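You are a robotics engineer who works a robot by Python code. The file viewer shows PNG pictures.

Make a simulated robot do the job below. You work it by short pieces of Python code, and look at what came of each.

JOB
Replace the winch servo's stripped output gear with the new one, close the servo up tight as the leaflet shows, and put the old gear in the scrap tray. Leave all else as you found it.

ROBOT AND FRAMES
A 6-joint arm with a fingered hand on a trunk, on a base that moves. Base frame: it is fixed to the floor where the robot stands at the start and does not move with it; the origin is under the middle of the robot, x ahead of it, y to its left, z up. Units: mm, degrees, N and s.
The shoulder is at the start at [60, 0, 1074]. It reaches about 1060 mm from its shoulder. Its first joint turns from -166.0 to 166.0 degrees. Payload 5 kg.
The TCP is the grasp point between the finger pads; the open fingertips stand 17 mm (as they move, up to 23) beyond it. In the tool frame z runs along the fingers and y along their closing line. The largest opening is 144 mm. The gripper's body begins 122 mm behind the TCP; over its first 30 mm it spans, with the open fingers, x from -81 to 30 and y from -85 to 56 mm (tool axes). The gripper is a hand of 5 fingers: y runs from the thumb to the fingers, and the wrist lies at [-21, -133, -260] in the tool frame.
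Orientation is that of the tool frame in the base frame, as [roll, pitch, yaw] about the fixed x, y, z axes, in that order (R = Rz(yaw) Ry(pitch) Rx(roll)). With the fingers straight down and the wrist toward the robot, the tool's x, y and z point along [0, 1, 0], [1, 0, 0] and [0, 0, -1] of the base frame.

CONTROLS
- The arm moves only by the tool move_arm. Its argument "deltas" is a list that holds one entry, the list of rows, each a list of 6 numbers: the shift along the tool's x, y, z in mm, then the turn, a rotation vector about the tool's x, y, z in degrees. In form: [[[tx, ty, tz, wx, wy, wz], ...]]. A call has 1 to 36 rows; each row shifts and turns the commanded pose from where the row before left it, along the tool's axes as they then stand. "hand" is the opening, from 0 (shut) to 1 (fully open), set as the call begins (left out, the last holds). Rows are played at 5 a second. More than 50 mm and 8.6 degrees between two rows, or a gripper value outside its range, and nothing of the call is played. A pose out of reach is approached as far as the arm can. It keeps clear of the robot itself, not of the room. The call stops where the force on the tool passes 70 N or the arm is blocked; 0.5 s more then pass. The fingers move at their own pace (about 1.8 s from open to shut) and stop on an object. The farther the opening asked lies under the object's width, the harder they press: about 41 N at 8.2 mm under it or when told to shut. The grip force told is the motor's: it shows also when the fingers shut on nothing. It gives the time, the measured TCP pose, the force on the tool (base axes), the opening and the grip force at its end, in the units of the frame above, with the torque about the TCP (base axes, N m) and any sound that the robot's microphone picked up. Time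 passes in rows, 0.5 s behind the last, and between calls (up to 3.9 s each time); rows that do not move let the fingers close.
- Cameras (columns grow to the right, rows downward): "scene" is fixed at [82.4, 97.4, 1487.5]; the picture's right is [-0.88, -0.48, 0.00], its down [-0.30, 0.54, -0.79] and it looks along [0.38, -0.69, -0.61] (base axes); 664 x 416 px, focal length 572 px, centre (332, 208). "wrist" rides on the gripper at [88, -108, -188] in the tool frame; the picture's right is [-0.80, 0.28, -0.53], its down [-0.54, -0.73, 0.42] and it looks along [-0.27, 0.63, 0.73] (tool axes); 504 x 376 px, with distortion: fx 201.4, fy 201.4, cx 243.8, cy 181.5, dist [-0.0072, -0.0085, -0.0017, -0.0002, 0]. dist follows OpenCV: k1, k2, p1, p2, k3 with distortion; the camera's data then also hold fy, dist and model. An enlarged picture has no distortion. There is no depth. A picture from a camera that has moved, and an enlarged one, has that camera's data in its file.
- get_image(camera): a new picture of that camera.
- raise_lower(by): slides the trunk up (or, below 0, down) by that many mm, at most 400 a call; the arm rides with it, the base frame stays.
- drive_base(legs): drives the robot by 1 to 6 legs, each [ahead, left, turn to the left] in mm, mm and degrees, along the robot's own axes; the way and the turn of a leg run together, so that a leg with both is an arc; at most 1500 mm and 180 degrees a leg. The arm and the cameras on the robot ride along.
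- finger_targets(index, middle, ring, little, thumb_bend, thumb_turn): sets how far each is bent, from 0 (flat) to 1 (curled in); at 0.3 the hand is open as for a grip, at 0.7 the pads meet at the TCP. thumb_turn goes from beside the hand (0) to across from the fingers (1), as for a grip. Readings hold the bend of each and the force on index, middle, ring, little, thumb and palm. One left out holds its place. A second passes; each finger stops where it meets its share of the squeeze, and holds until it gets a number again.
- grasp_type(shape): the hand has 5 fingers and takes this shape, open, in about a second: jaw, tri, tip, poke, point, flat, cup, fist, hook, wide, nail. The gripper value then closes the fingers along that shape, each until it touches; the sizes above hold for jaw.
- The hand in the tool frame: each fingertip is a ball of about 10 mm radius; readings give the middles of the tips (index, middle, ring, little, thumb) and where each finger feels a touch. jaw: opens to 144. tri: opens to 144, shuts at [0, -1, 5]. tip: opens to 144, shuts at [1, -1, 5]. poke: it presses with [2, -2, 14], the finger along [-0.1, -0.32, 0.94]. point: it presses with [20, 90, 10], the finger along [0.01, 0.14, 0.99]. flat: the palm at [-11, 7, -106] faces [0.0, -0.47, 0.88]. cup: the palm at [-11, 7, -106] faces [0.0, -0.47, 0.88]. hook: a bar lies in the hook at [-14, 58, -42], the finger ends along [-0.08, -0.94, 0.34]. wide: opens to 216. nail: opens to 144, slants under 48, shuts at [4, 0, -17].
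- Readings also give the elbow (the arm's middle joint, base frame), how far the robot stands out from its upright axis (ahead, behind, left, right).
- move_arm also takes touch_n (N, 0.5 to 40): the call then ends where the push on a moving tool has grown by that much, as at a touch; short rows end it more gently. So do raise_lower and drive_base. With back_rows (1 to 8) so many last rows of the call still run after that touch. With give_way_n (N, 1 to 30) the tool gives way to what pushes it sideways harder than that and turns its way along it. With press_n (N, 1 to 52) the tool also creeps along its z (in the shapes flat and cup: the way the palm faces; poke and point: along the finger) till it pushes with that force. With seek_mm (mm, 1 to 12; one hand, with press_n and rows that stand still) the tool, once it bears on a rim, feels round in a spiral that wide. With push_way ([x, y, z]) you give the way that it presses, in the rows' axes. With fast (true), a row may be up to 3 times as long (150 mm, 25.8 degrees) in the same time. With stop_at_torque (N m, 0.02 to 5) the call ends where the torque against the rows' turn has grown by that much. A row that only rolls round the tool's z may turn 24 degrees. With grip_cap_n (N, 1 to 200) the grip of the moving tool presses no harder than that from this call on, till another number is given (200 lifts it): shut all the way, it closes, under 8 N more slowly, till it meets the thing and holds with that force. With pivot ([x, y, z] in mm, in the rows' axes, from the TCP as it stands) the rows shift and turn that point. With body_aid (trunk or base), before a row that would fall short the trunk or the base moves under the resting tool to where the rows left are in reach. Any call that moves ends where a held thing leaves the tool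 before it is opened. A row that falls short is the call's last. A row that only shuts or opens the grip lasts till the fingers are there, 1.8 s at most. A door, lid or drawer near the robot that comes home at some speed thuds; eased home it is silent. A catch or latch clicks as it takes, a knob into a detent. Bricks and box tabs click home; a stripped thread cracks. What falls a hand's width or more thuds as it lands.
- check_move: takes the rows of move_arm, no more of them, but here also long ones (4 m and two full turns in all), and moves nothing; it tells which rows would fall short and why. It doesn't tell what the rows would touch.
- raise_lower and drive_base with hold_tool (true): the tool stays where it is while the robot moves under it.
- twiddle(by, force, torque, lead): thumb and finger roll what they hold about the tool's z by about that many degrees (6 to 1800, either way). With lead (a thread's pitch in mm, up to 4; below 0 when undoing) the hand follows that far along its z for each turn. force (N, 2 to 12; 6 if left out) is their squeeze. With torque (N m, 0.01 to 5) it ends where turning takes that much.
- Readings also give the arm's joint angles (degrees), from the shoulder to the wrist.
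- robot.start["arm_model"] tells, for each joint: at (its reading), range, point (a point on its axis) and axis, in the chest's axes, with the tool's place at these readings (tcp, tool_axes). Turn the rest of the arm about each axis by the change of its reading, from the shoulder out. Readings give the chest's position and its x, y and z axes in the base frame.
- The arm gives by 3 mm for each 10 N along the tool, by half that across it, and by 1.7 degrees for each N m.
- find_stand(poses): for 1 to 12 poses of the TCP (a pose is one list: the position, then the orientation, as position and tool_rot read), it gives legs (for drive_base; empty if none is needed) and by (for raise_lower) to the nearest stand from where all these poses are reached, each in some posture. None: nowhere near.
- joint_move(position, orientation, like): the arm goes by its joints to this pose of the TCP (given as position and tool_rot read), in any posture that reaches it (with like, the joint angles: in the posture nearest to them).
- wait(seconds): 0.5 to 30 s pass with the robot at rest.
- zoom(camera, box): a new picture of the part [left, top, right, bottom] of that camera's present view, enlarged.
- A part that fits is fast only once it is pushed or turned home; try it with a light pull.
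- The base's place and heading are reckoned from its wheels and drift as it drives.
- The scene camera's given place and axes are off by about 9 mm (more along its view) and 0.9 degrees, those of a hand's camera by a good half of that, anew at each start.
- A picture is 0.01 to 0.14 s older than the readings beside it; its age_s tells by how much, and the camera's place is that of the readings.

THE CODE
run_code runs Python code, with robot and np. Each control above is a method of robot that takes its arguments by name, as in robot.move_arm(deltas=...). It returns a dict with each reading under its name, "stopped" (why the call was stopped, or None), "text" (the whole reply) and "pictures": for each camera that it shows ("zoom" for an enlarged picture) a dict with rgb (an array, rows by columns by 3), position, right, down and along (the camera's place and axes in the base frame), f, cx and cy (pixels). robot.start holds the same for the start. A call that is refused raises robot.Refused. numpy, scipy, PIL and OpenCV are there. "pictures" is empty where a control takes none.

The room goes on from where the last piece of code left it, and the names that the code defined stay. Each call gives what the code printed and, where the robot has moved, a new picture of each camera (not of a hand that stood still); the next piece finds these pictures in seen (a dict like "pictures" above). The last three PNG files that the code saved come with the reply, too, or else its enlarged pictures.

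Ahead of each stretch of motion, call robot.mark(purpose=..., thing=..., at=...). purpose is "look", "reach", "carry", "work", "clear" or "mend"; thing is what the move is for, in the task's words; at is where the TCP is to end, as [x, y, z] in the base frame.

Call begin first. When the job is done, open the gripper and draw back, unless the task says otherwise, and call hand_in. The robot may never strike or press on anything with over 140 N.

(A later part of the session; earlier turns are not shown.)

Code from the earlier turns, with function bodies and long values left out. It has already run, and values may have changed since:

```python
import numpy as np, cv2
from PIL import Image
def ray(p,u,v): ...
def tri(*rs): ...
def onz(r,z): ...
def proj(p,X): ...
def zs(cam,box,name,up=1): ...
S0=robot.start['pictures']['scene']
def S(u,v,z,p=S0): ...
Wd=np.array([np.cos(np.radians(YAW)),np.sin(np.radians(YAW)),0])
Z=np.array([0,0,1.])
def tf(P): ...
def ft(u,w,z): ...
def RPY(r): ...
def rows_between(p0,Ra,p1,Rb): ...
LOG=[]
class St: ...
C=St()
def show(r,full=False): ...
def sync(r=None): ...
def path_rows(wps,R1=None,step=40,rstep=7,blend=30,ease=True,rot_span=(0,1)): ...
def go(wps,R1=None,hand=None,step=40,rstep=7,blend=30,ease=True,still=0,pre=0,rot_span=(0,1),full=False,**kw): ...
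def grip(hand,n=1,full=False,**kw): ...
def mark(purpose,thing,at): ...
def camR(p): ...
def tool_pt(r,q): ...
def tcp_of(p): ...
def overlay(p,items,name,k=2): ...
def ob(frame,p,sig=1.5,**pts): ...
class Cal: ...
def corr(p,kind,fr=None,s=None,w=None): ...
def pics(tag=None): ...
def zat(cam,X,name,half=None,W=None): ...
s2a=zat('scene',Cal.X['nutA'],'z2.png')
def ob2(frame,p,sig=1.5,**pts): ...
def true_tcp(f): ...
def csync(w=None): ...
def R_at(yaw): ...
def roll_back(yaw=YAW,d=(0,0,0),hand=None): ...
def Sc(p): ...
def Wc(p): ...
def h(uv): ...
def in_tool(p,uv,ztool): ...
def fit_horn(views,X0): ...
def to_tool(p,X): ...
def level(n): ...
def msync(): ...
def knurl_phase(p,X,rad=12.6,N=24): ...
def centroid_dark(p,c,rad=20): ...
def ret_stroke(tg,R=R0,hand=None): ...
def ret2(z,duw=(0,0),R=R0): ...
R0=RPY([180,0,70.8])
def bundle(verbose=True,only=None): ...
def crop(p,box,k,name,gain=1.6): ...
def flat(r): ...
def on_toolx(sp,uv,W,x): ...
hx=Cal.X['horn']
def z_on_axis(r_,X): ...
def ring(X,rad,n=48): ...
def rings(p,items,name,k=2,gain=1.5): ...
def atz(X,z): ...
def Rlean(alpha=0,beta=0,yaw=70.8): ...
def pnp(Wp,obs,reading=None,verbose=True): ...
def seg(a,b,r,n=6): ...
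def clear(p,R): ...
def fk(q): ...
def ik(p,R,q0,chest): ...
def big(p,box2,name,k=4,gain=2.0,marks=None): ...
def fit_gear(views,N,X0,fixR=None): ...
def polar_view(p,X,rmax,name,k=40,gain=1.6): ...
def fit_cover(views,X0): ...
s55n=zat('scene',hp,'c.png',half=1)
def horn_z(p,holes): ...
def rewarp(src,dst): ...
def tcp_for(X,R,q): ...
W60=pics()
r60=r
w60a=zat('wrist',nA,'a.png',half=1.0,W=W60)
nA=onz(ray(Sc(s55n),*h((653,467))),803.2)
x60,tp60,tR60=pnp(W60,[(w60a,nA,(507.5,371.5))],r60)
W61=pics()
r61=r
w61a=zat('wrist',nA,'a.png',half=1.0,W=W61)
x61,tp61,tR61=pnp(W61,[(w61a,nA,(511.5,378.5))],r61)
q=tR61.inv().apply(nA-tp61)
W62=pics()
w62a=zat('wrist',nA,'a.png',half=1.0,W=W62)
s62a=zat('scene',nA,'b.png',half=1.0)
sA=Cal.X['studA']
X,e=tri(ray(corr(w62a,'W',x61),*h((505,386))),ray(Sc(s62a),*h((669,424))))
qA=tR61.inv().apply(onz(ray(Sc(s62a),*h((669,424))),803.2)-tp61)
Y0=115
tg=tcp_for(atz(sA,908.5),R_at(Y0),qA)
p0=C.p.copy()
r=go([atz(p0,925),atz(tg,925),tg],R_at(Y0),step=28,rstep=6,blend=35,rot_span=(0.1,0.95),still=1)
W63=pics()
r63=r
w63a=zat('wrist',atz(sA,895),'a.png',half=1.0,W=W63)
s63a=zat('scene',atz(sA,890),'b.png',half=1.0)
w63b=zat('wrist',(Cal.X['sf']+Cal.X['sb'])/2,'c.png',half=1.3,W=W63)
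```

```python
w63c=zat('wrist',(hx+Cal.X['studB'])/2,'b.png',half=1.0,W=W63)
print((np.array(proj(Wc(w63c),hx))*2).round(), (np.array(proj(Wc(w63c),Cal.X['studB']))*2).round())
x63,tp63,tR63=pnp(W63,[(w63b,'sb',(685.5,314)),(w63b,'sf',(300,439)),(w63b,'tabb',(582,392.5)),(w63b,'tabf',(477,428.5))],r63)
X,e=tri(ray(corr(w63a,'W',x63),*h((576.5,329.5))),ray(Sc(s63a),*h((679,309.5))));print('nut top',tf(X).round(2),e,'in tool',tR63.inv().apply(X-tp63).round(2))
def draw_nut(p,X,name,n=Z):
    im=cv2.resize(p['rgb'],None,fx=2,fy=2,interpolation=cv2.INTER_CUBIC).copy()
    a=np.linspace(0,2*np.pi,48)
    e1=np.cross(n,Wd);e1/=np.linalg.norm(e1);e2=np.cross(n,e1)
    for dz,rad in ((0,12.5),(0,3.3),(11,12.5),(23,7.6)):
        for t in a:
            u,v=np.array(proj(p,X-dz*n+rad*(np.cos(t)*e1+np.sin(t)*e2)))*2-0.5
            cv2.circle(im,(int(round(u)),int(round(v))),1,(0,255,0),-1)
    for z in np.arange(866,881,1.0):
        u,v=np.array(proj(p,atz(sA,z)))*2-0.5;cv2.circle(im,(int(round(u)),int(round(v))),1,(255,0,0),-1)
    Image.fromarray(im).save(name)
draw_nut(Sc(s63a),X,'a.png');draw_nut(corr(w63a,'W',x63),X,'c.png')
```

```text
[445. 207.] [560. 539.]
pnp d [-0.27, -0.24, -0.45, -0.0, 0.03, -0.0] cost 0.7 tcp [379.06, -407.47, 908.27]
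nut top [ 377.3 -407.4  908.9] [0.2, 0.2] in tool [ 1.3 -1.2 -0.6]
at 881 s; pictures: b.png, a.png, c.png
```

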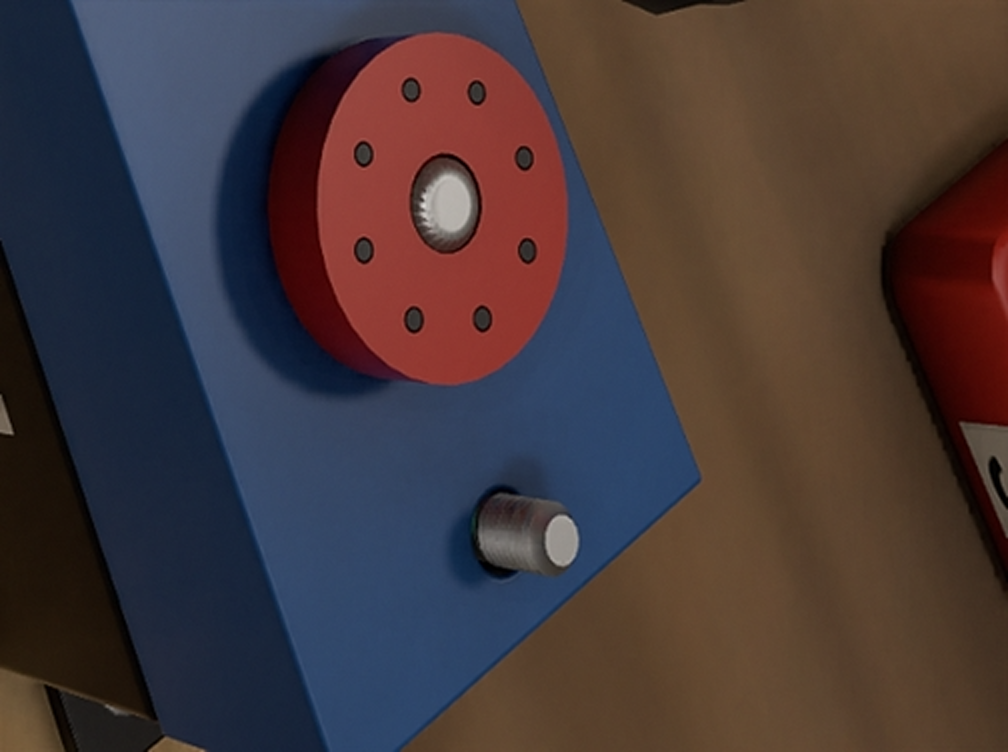

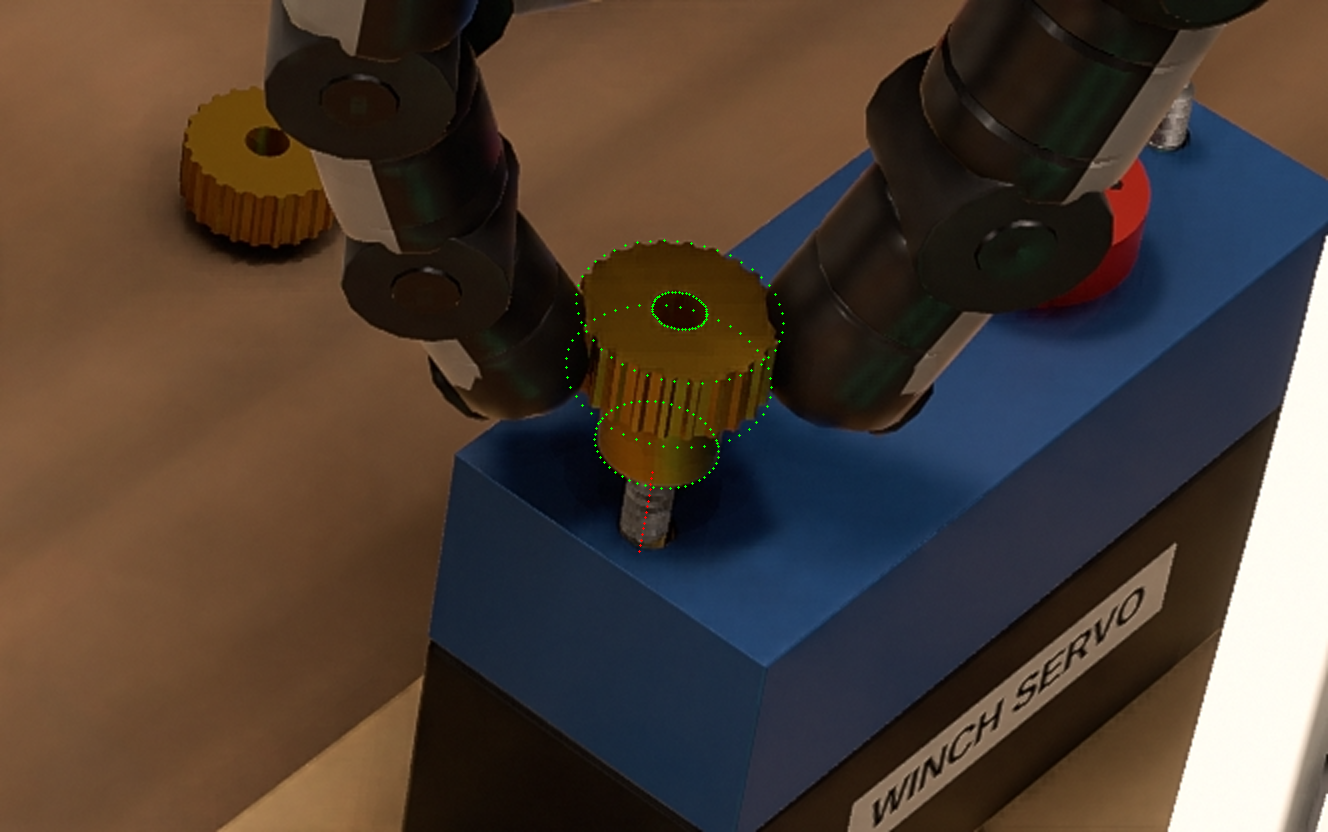

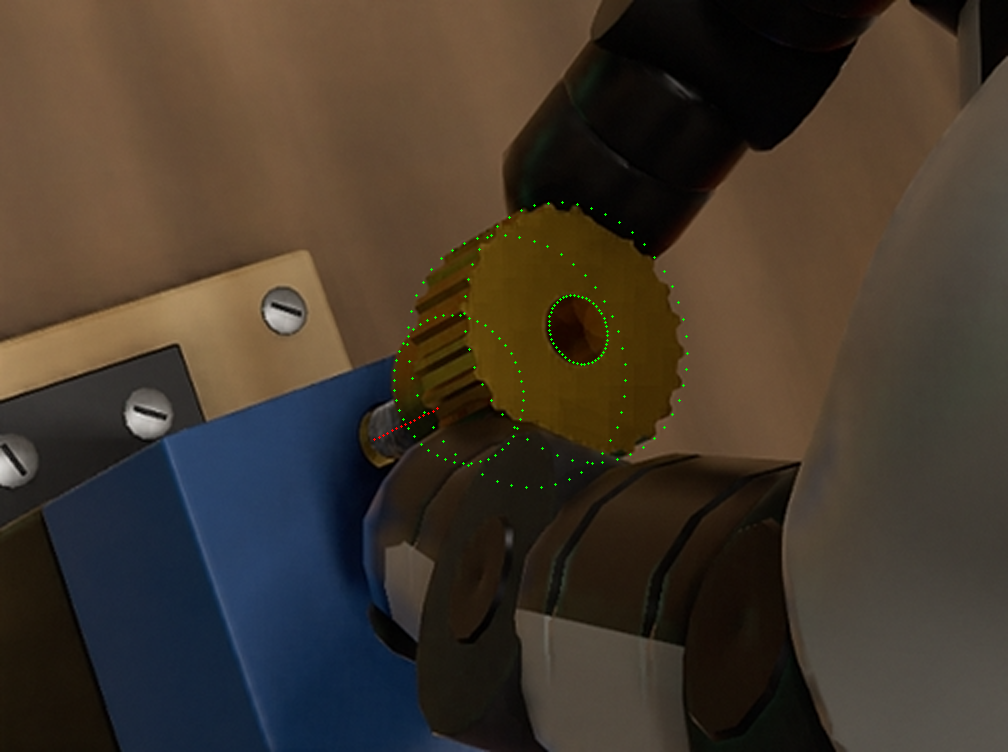

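```python
qA=tR63.inv().apply(X-tp63)
C.p=tp63.copy()
d=atz(sA,X[2])-X
p0=C.p.copy()
r=go([p0+d+ft(0,0,-2.5),p0+d+ft(0,0,-14)],None,step=1.5,blend=1,ease=False,touch_n=3)
zc=C.p[2];C.p=atz(p0+d,zc);C.R=R_at(Y0)
W64=pics();r64=r
w64a=zat('wrist',atz(sA,895),'a.png',half=1.0,W=W64)
s64a=zat('scene',atz(sA,890),'b.png',half=1.0)
```

```text
t 884.3 stop: stopped in row 10: the force on the tool changed by as much as was asked; the commanded pose now lies on the row's line, as far along as the tool got | uwz [379.27, -407.45, 896.3] rot [-179.9, 0.0, 115.0] F [-1.4, -2.2, 1.3] M [-0.04, -0.03, 0.02] gap 21.1 grip 9.8 ff [8.2, 0.0, 0.0, 0.0, 10.1, 0.0]
  extra {'touch': [[1.3, 10.1, 5.0], None, None, None, [0.9, -14.2, 4.2]], "joints allow a turn about the tool's z of": [80.0, -20.0], 'stopped in row 10': "the force on the tool changed by as much as was asked; the commanded pose now lies on the row's line, as far along as the tool got"}
  tips [0.9, 17.5, 5.4] [1.2, -22.8, 4.5] chest z 1072.7
  rows 10 cmd uwz [379.27, -407.45, 896.3]
settled uwz [379.63, -408.42, 895.86] [-179.97, -0.18, 115.09]
at 884 s; pictures: scene, wrist, a.png, b.png
```

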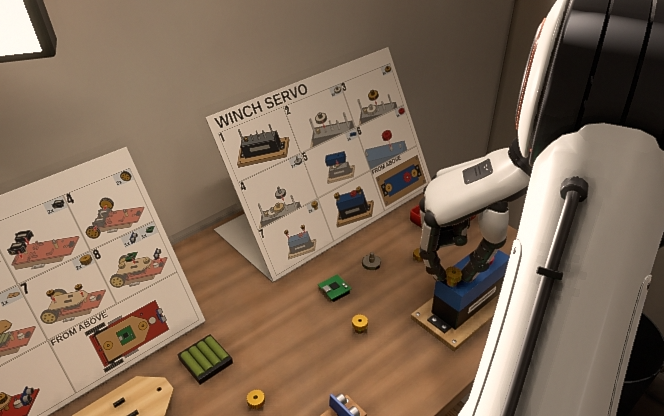

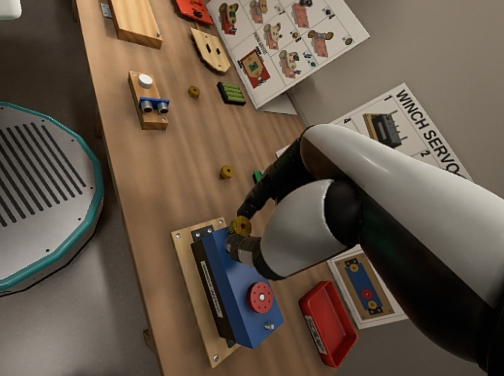

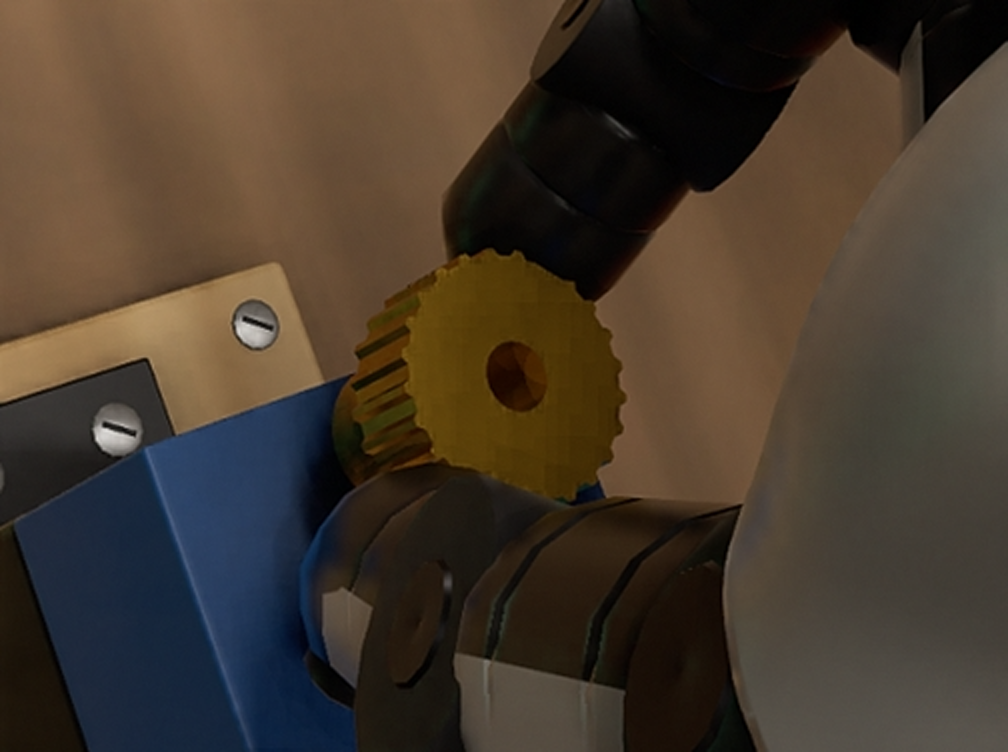

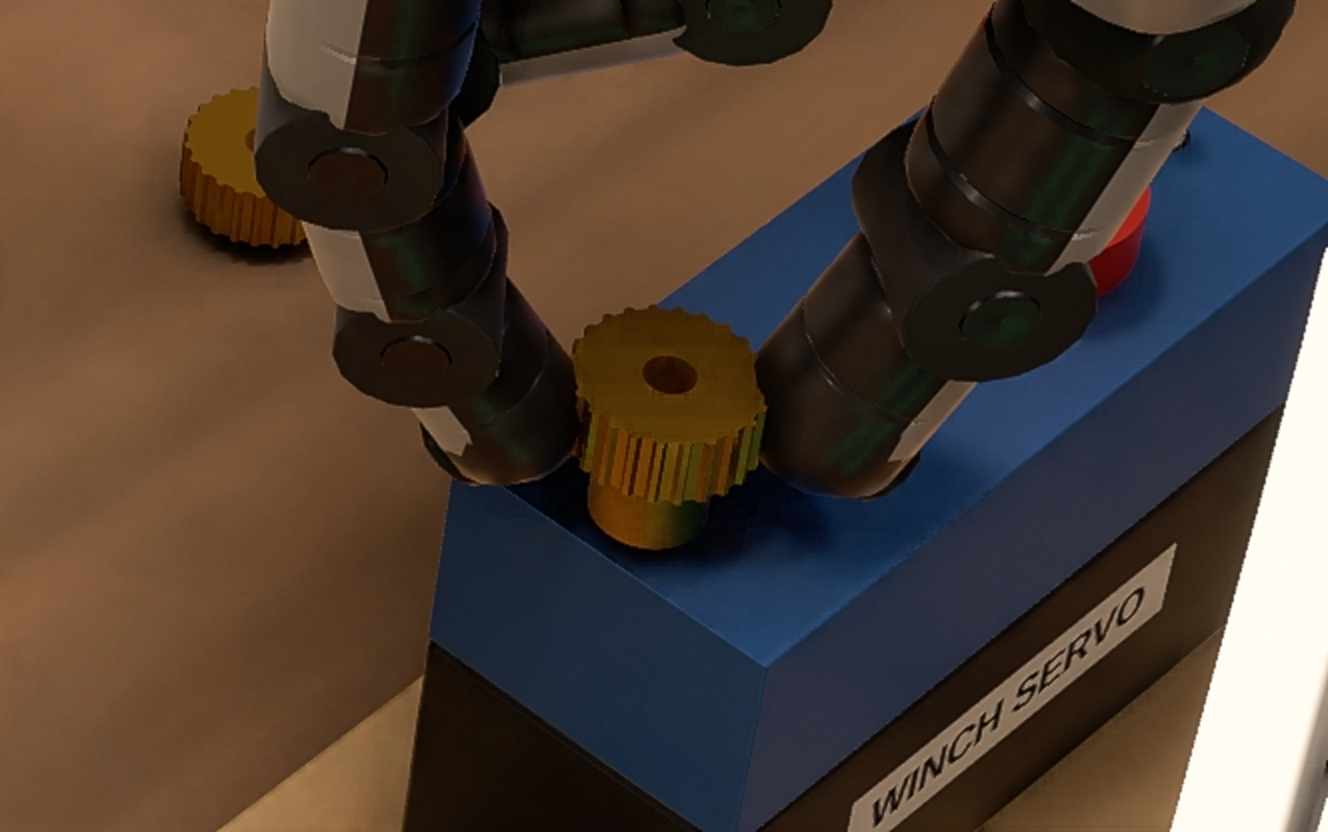

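```python
def nut_z(p,axis,c):
    cx,cy=centroid_dark(p,c)
    return z_on_axis(ray(Sc(p),cx+0.5,cy+0.5),axis),(cx,cy)
print('nut top now',z_on_axis(ray(Sc(s64a),*h((669.5,374.5))),sA),'orig',z_on_axis(ray(Sc(s2a),*h((666,415))),sA))
PIV=np.array([1.1,-1.2,0.0])
class N: pass
N.yaw=Y0;N.total=0.0
def prof(a,n=8):
    w=np.sin(np.pi*(np.arange(n)+0.5)/n)**0.8;return a*w/w.sum()
def roll(a,hand=None,pre=0,dz=0.0,dxy=(0,0),n=8,still=0,quiet=False,**kw):
    """turn about the nut's axis; a>0 is clockwise from above"""
    rows=[[0.]*6 for _ in range(pre)]+[[0.,0.,0.,0.,0.,float(t)] for t in prof(a,n)]+[[0.]*6 for _ in range(still)]
    k=pre if a>0 else pre+n-1
    rows[k][2]=float(dz);rows[k][0]=float(dxy[0]);rows[k][1]=float(dxy[1])
    if hand is not None: kw['hand']=float(hand)
    r=robot.move_arm(deltas=[rows],pivot=[float(x) for x in PIV],**kw)
    C.last=r;LOG.append(r)
    N.yaw=r['tool_rot'][2] if r['stopped'] else N.yaw-a
    Rr=RPY(r['tool_rot']);pv=tf(np.array(r['position'])+Rr.apply(PIV))
    print('t',r['time_s'],'stop',r['stopped'] and r['stopped'][:70],'pivot',pv.round(1).tolist(),'rot',r['tool_rot'],'Ft',Rr.inv().apply(r['wrist_force']).round(1).tolist(),'Mz',r['moment'][2],'gap',r['finger_gap'],'ff',r['finger forces'][0],r['finger forces'][4],{k:v for k,v in r.items() if 'sound' in k or 'hear' in k})
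    return r
mark('work','thumb nut',C.p)
r=roll(80,dz=0.8,n=10,stop_at_torque=0.15)
N.total+=80
W65=pics();r65=r
w65a=zat('wrist',atz(sA,895),'a.png',half=1.0,W=W65)
s65a=zat('scene',atz(sA,890),'b.png',half=1.0)
```

```text
nut top now 897.1111509861262 orig 893.2399337614601
t 886.6 stop None pivot [377.4, -409.5, 896.1] rot [179.7, 0.0, 35.0] Ft [-2.8, 1.0, -1.2] Mz 0.05 gap 21.2 ff 8.6 8.6 {}
settled uwz [378.68, -410.89, 895.41] [179.64, 0.02, 35.09]
at 887 s; pictures: scene, wrist, a.png, b.png
```

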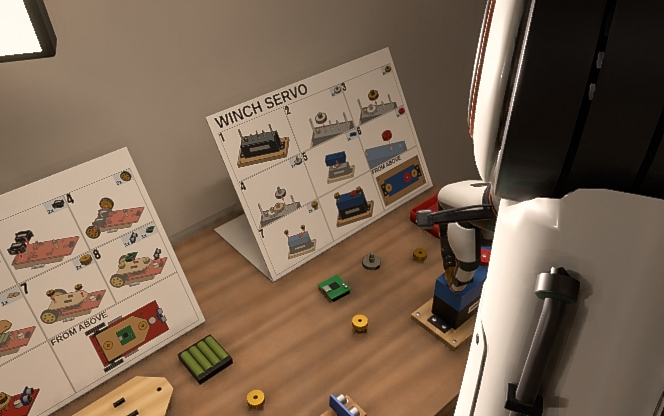

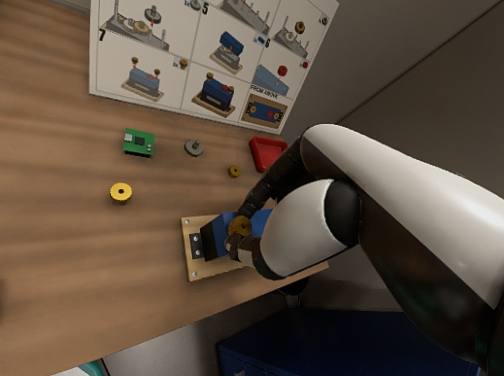

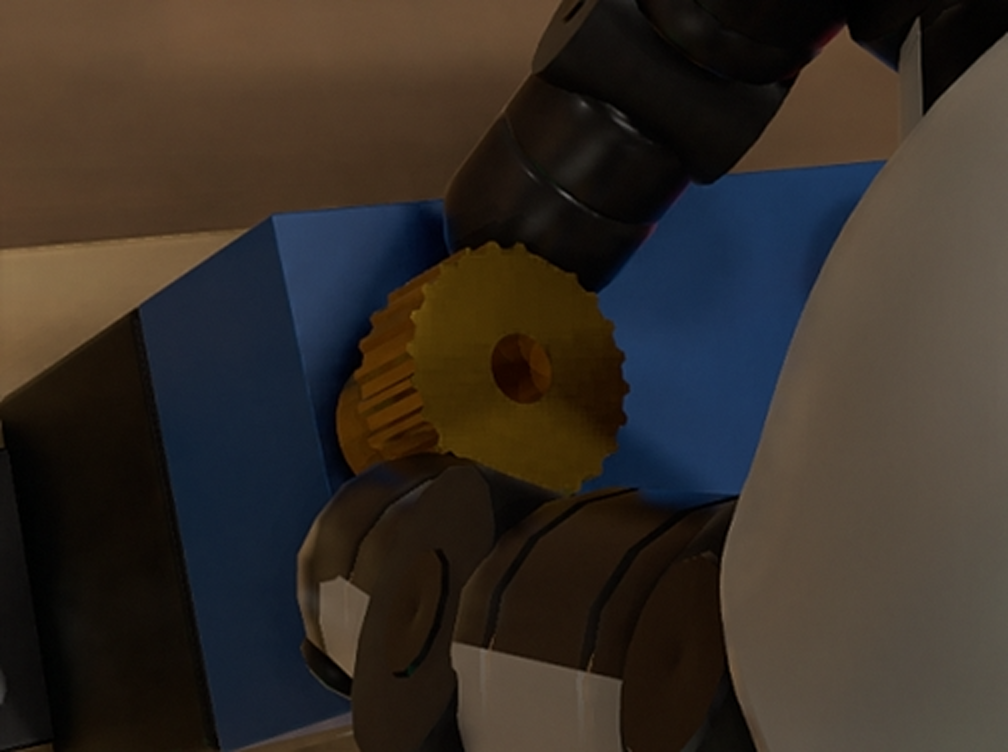

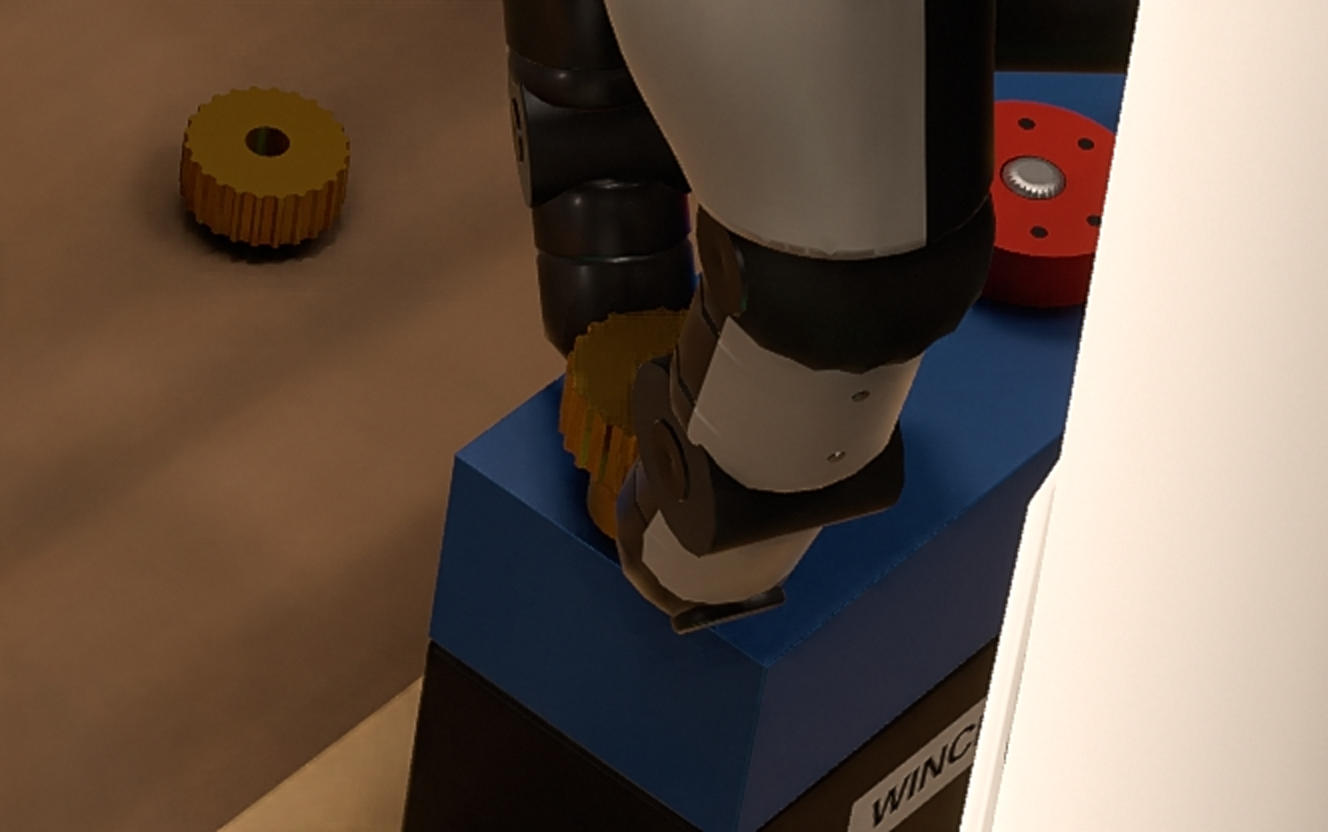

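```python
print(in_tool(w64a,h((517,376.5)),-0.8).round(2),in_tool(w65a,h((521,368.5)),-0.8).round(2))
r=roll(-80,hand=30/144,pre=1,n=6)
W66=pics();r66=r
w66a=zat('wrist',atz(sA,895),'a.png',half=1.0,W=W66)
s66a=zat('scene',atz(sA,890),'b.png',half=1.0)
```

```text
[ 1.3 -2.  -0.8] [ 1.  -1.6 -0.8]
t 889.3 stop None pivot [376.8, -409.1, 893.7] rot [-179.8, 0.4, 114.9] Ft [0.1, -0.5, -0.4] Mz 0.03 gap 30.1 ff 0.0 0.0 {}
settled uwz [379.68, -409.24, 894.0] [-179.88, 0.08, 115.04]
at 889 s; pictures: scene, wrist, a.png, b.png
```

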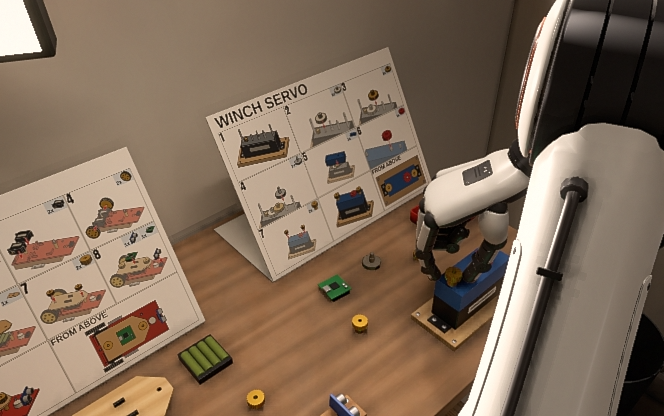

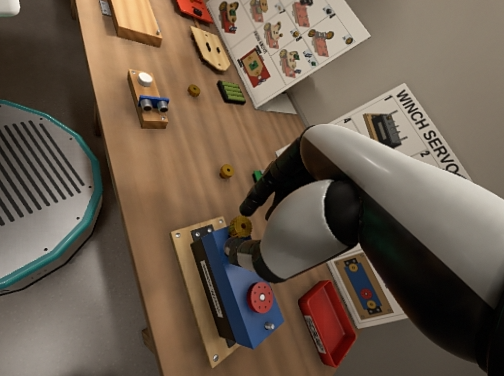

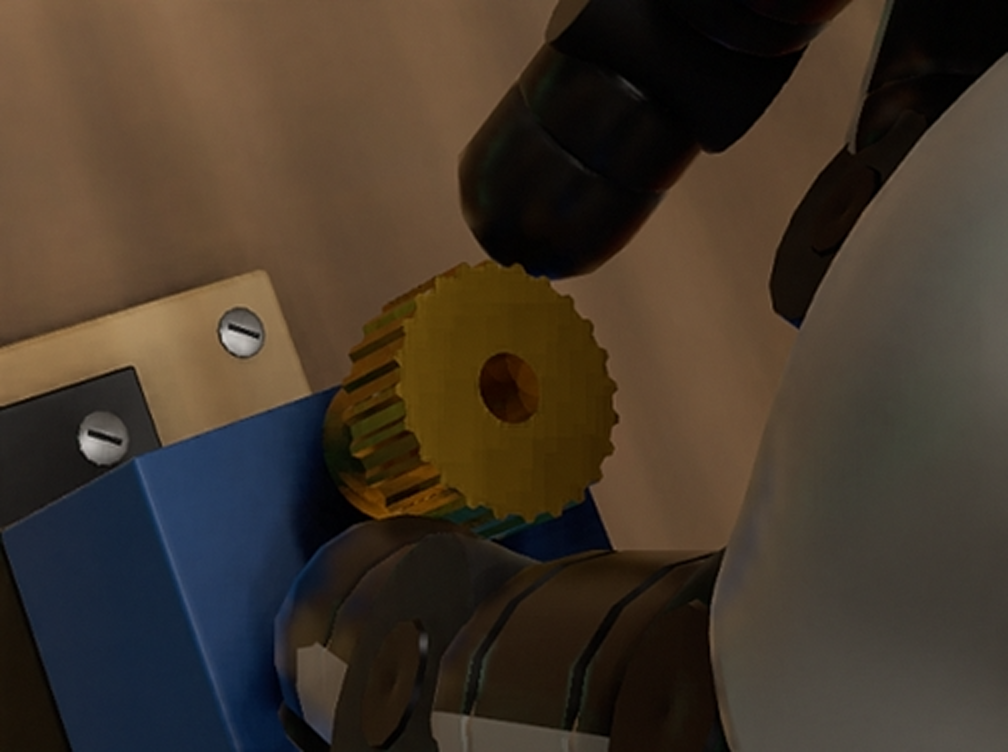

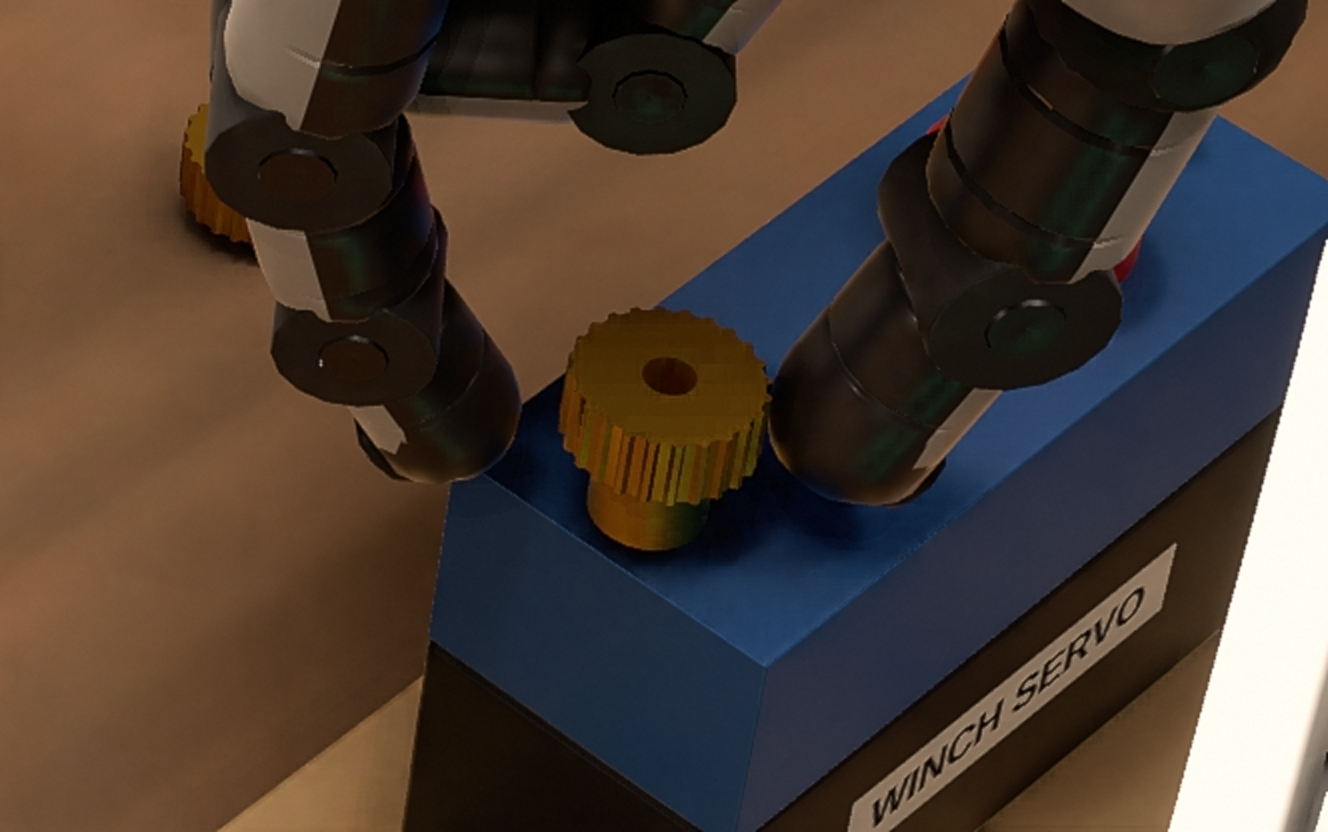

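```python
def hole(p,c):
    cx,cy=centroid_dark(p,(c[0]/2,c[1]/2));return cx,cy
for p in (s64a,s66a):
    cx,cy=hole(p,(669,375));print(round(cx,2),round(cy,2),round(z_on_axis(ray(Sc(p),cx+0.5,cy+0.5),sA),2))
cx,cy=hole(s2a,(666,415));print(round(cx,2),round(cy,2),round(z_on_axis(ray(Sc(s2a),cx+0.5,cy+0.5),sA),2))
x66,tp66,tR66=pnp(W66,[(w66a,atz(sA,896.9),(509,387.5)),(w66a,'sb',(243,330.5)),(w66a,'tabb',(105.5,436.5))],r66)
print('nut in tool',tR66.inv().apply(atz(sA,896.9)-tp66).round(2),r66['fingertips'][0],r66['fingertips'][4])
```

```text
334.46 187.07 897.08
334.29 187.73 896.85
332.47 207.4 893.17
pnp d [1.09, 0.99, 0.62, -0.07, 0.11, -0.01] cost 6.9 tcp [380.38, -407.94, 894.61]
nut in tool [ 1.6 -2.1 -2.3] [-0.2, 25.1, 5.7] [0.1, -25.3, 4.0]
at 889 s; pictures: none, as the robot has not moved
```

```python
def zq(cam,p_like):
    return robot.zoom(camera=cam,box=p_like)['pictures']['zoom']
def sbox(X):
    u,v=proj(corr(S0,'S'),X);return [u-55.3,v-34.7,u+55.3,v+34.7]
def wrist_hole(p,guess):
    g=cv2.GaussianBlur(p['rgb'].astype(np.float32),(0,0),1.2)
    c=np.array(guess,float)
    for it in range(3):
        ys,xs=np.mgrid[:g.shape[0],:g.shape[1]]
        d=np.hypot(xs-c[0],(ys-c[1])/1.15)
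        ratio=g[:,:,1]/(g[:,:,0]+3);val=g[:,:,1]
        ring=(d>24)&(d<34);ref=np.median(val[ring])
        m=((val<0.66*ref)&(d<30)).astype(np.uint8)
        n,lab,st,cen=cv2.connectedComponentsWithStats(m)
        if n<2: return None
        k=1+np.argmax(st[1:,4]);hull=cv2.convexHull(np.argwhere(lab==k)[:,::-1].astype(np.int32));M=cv2.moments(hull)
        c=np.array([M['m10']/M['m00'],M['m01']/M['m00']])
    return c+0.5,M['m00']
def look_nut(axis,zg,save=False):
    s=zq('scene',sbox(atz(axis,890)))
    c=np.array(proj(Sc(s),atz(axis,zg)))-0.5
    for it in range(2): c=np.array(centroid_dark(s,np.round(c)))
    z=z_on_axis(ray(Sc(s),c[0]+0.5,c[1]+0.5),axis)
    w=zq('wrist',[240-42,226-31.3,240+42,226+31.3])
    tp,tR=tcp_of(w);ztool=(tp[2]+C.last['position'][2])/2+0.2-z
    g=np.array(proj(Wc(w),tp+tR.apply([1.1,-1.3,ztool])))
    hc=wrist_hole(w,g)
    q=in_tool(w,hc[0],ztool) if hc else None
    if save:
        for p,nm in ((w,'a.png'),(s,'b.png')): Image.fromarray(cv2.resize(p['rgb'],None,fx=2,fy=2,interpolation=cv2.INTER_CUBIC)).save(nm)
    print('   nut top %.2f'%z,'in tool',None if q is None else q.round(2).tolist(),'area',hc and round(hc[1]))
    N.z=z;N.q=q;N.s=s;N.w=w
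    return z,q
look_nut(sA,896.9,True)
def cycle(axis,yhi,ylo,cap=9,torque=0.12,corr_xy=(0,0),dz=0):
    a=N.yaw-ylo
    r=roll(a,hand=0,pre=1,n=8,grip_cap_n=cap,stop_at_torque=torque)
    if r['stopped']: return r
    N.total+=a
    roll(N.yaw-yhi,hand=31/144,pre=1,n=6,dxy=corr_xy,dz=dz)
    return r
```

```text
nut top 896.88 in tool [2.11, -2.94, -2.83] area 722
at 889 s; pictures: a.png, b.png
```

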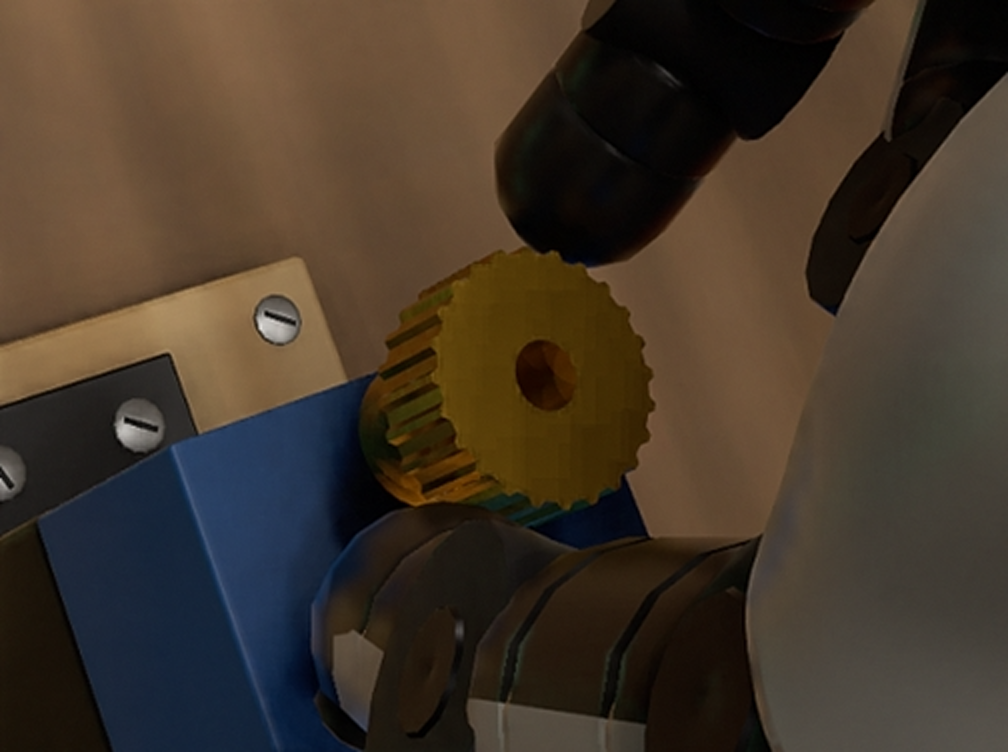

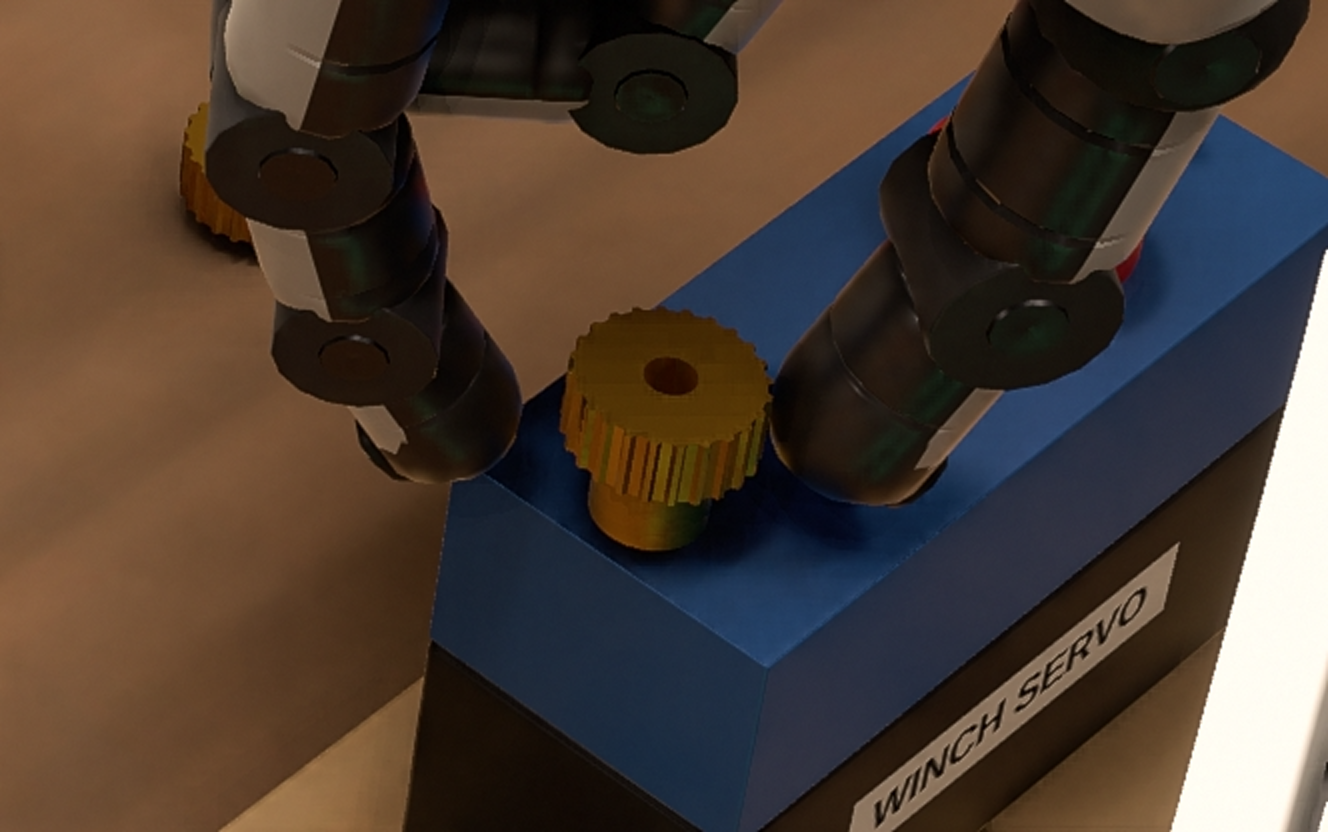

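```python
mark('work','thumb nut',atz(sA,894))
r=robot.move_arm(deltas=[[[0.8,-1.1,-0.3,0,0,0]]]);C.last=r
YH,YL=120,33
for i in range(4):
    r=cycle(sA,YH,YL)
    if r['stopped']: break
    z,q=look_nut(sA,N.z-0.24,save=True)
    if q is None or abs(q[0]-1.1)>2 or abs(q[1]+1.3)>2.2: break
print(N.total)
```

```text
t 892.7 stop None pivot [376.6, -407.1, 895.1] rot [180.0, -0.3, 32.8] Ft [2.6, 0.7, 0.0] Mz 0.05 gap 23.0 ff 8.0 6.9 {}
t 895.2 stop None pivot [376.2, -408.0, 894.9] rot [-179.8, 0.4, 120.2] Ft [-0.3, -0.3, 1.3] Mz 0.04 gap 31.6 ff 0.0 0.0 {}
   nut top 896.67 in tool [0.76, -1.51, -1.9] area 710
t 898.0 stop None pivot [377.1, -406.7, 895.5] rot [179.8, -0.2, 32.6] Ft [2.2, 0.6, -0.4] Mz 0.0 gap 21.6 ff 8.5 7.4 {}
t 900.7 stop None pivot [376.0, -407.9, 895.2] rot [-179.7, 0.2, 120.0] Ft [-0.3, 0.4, 0.4] Mz 0.0 gap 31.1 ff 0.0 0.0 {}
   nut top 896.40 in tool [1.25, -1.38, -1.43] area 703
t 903.5 stop None pivot [376.5, -408.2, 894.3] rot [179.7, 0.0, 32.7] Ft [2.0, 1.0, 0.4] Mz 0.0 gap 18.7 ff 8.6 7.8 {}
t 906.2 stop None pivot [376.2, -408.8, 895.9] rot [-179.8, 0.1, 120.0] Ft [0.4, -0.1, -0.1] Mz 0.02 gap 29.9 ff 0.0 0.1 {}
   nut top 896.20 in tool [0.67, -1.25, 0.12] area 712
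t 908.9 stop None pivot [377.4, -408.2, 895.3] rot [-179.9, -0.1, 32.9] Ft [0.1, 2.7, -0.0] Mz -0.01 gap 18.2 ff 9.5 8.0 {}
t 911.6 stop None pivot [376.1, -407.4, 894.3] rot [180.0, 0.3, 120.1] Ft [-0.5, 0.9, 1.1] Mz -0.02 gap 32.1 ff 0.1 0.0 {}
   nut top 895.97 in tool [1.2, -1.71, -0.64] area 714
423.0
at 912 s; pictures: scene, wrist, a.png, b.png
```

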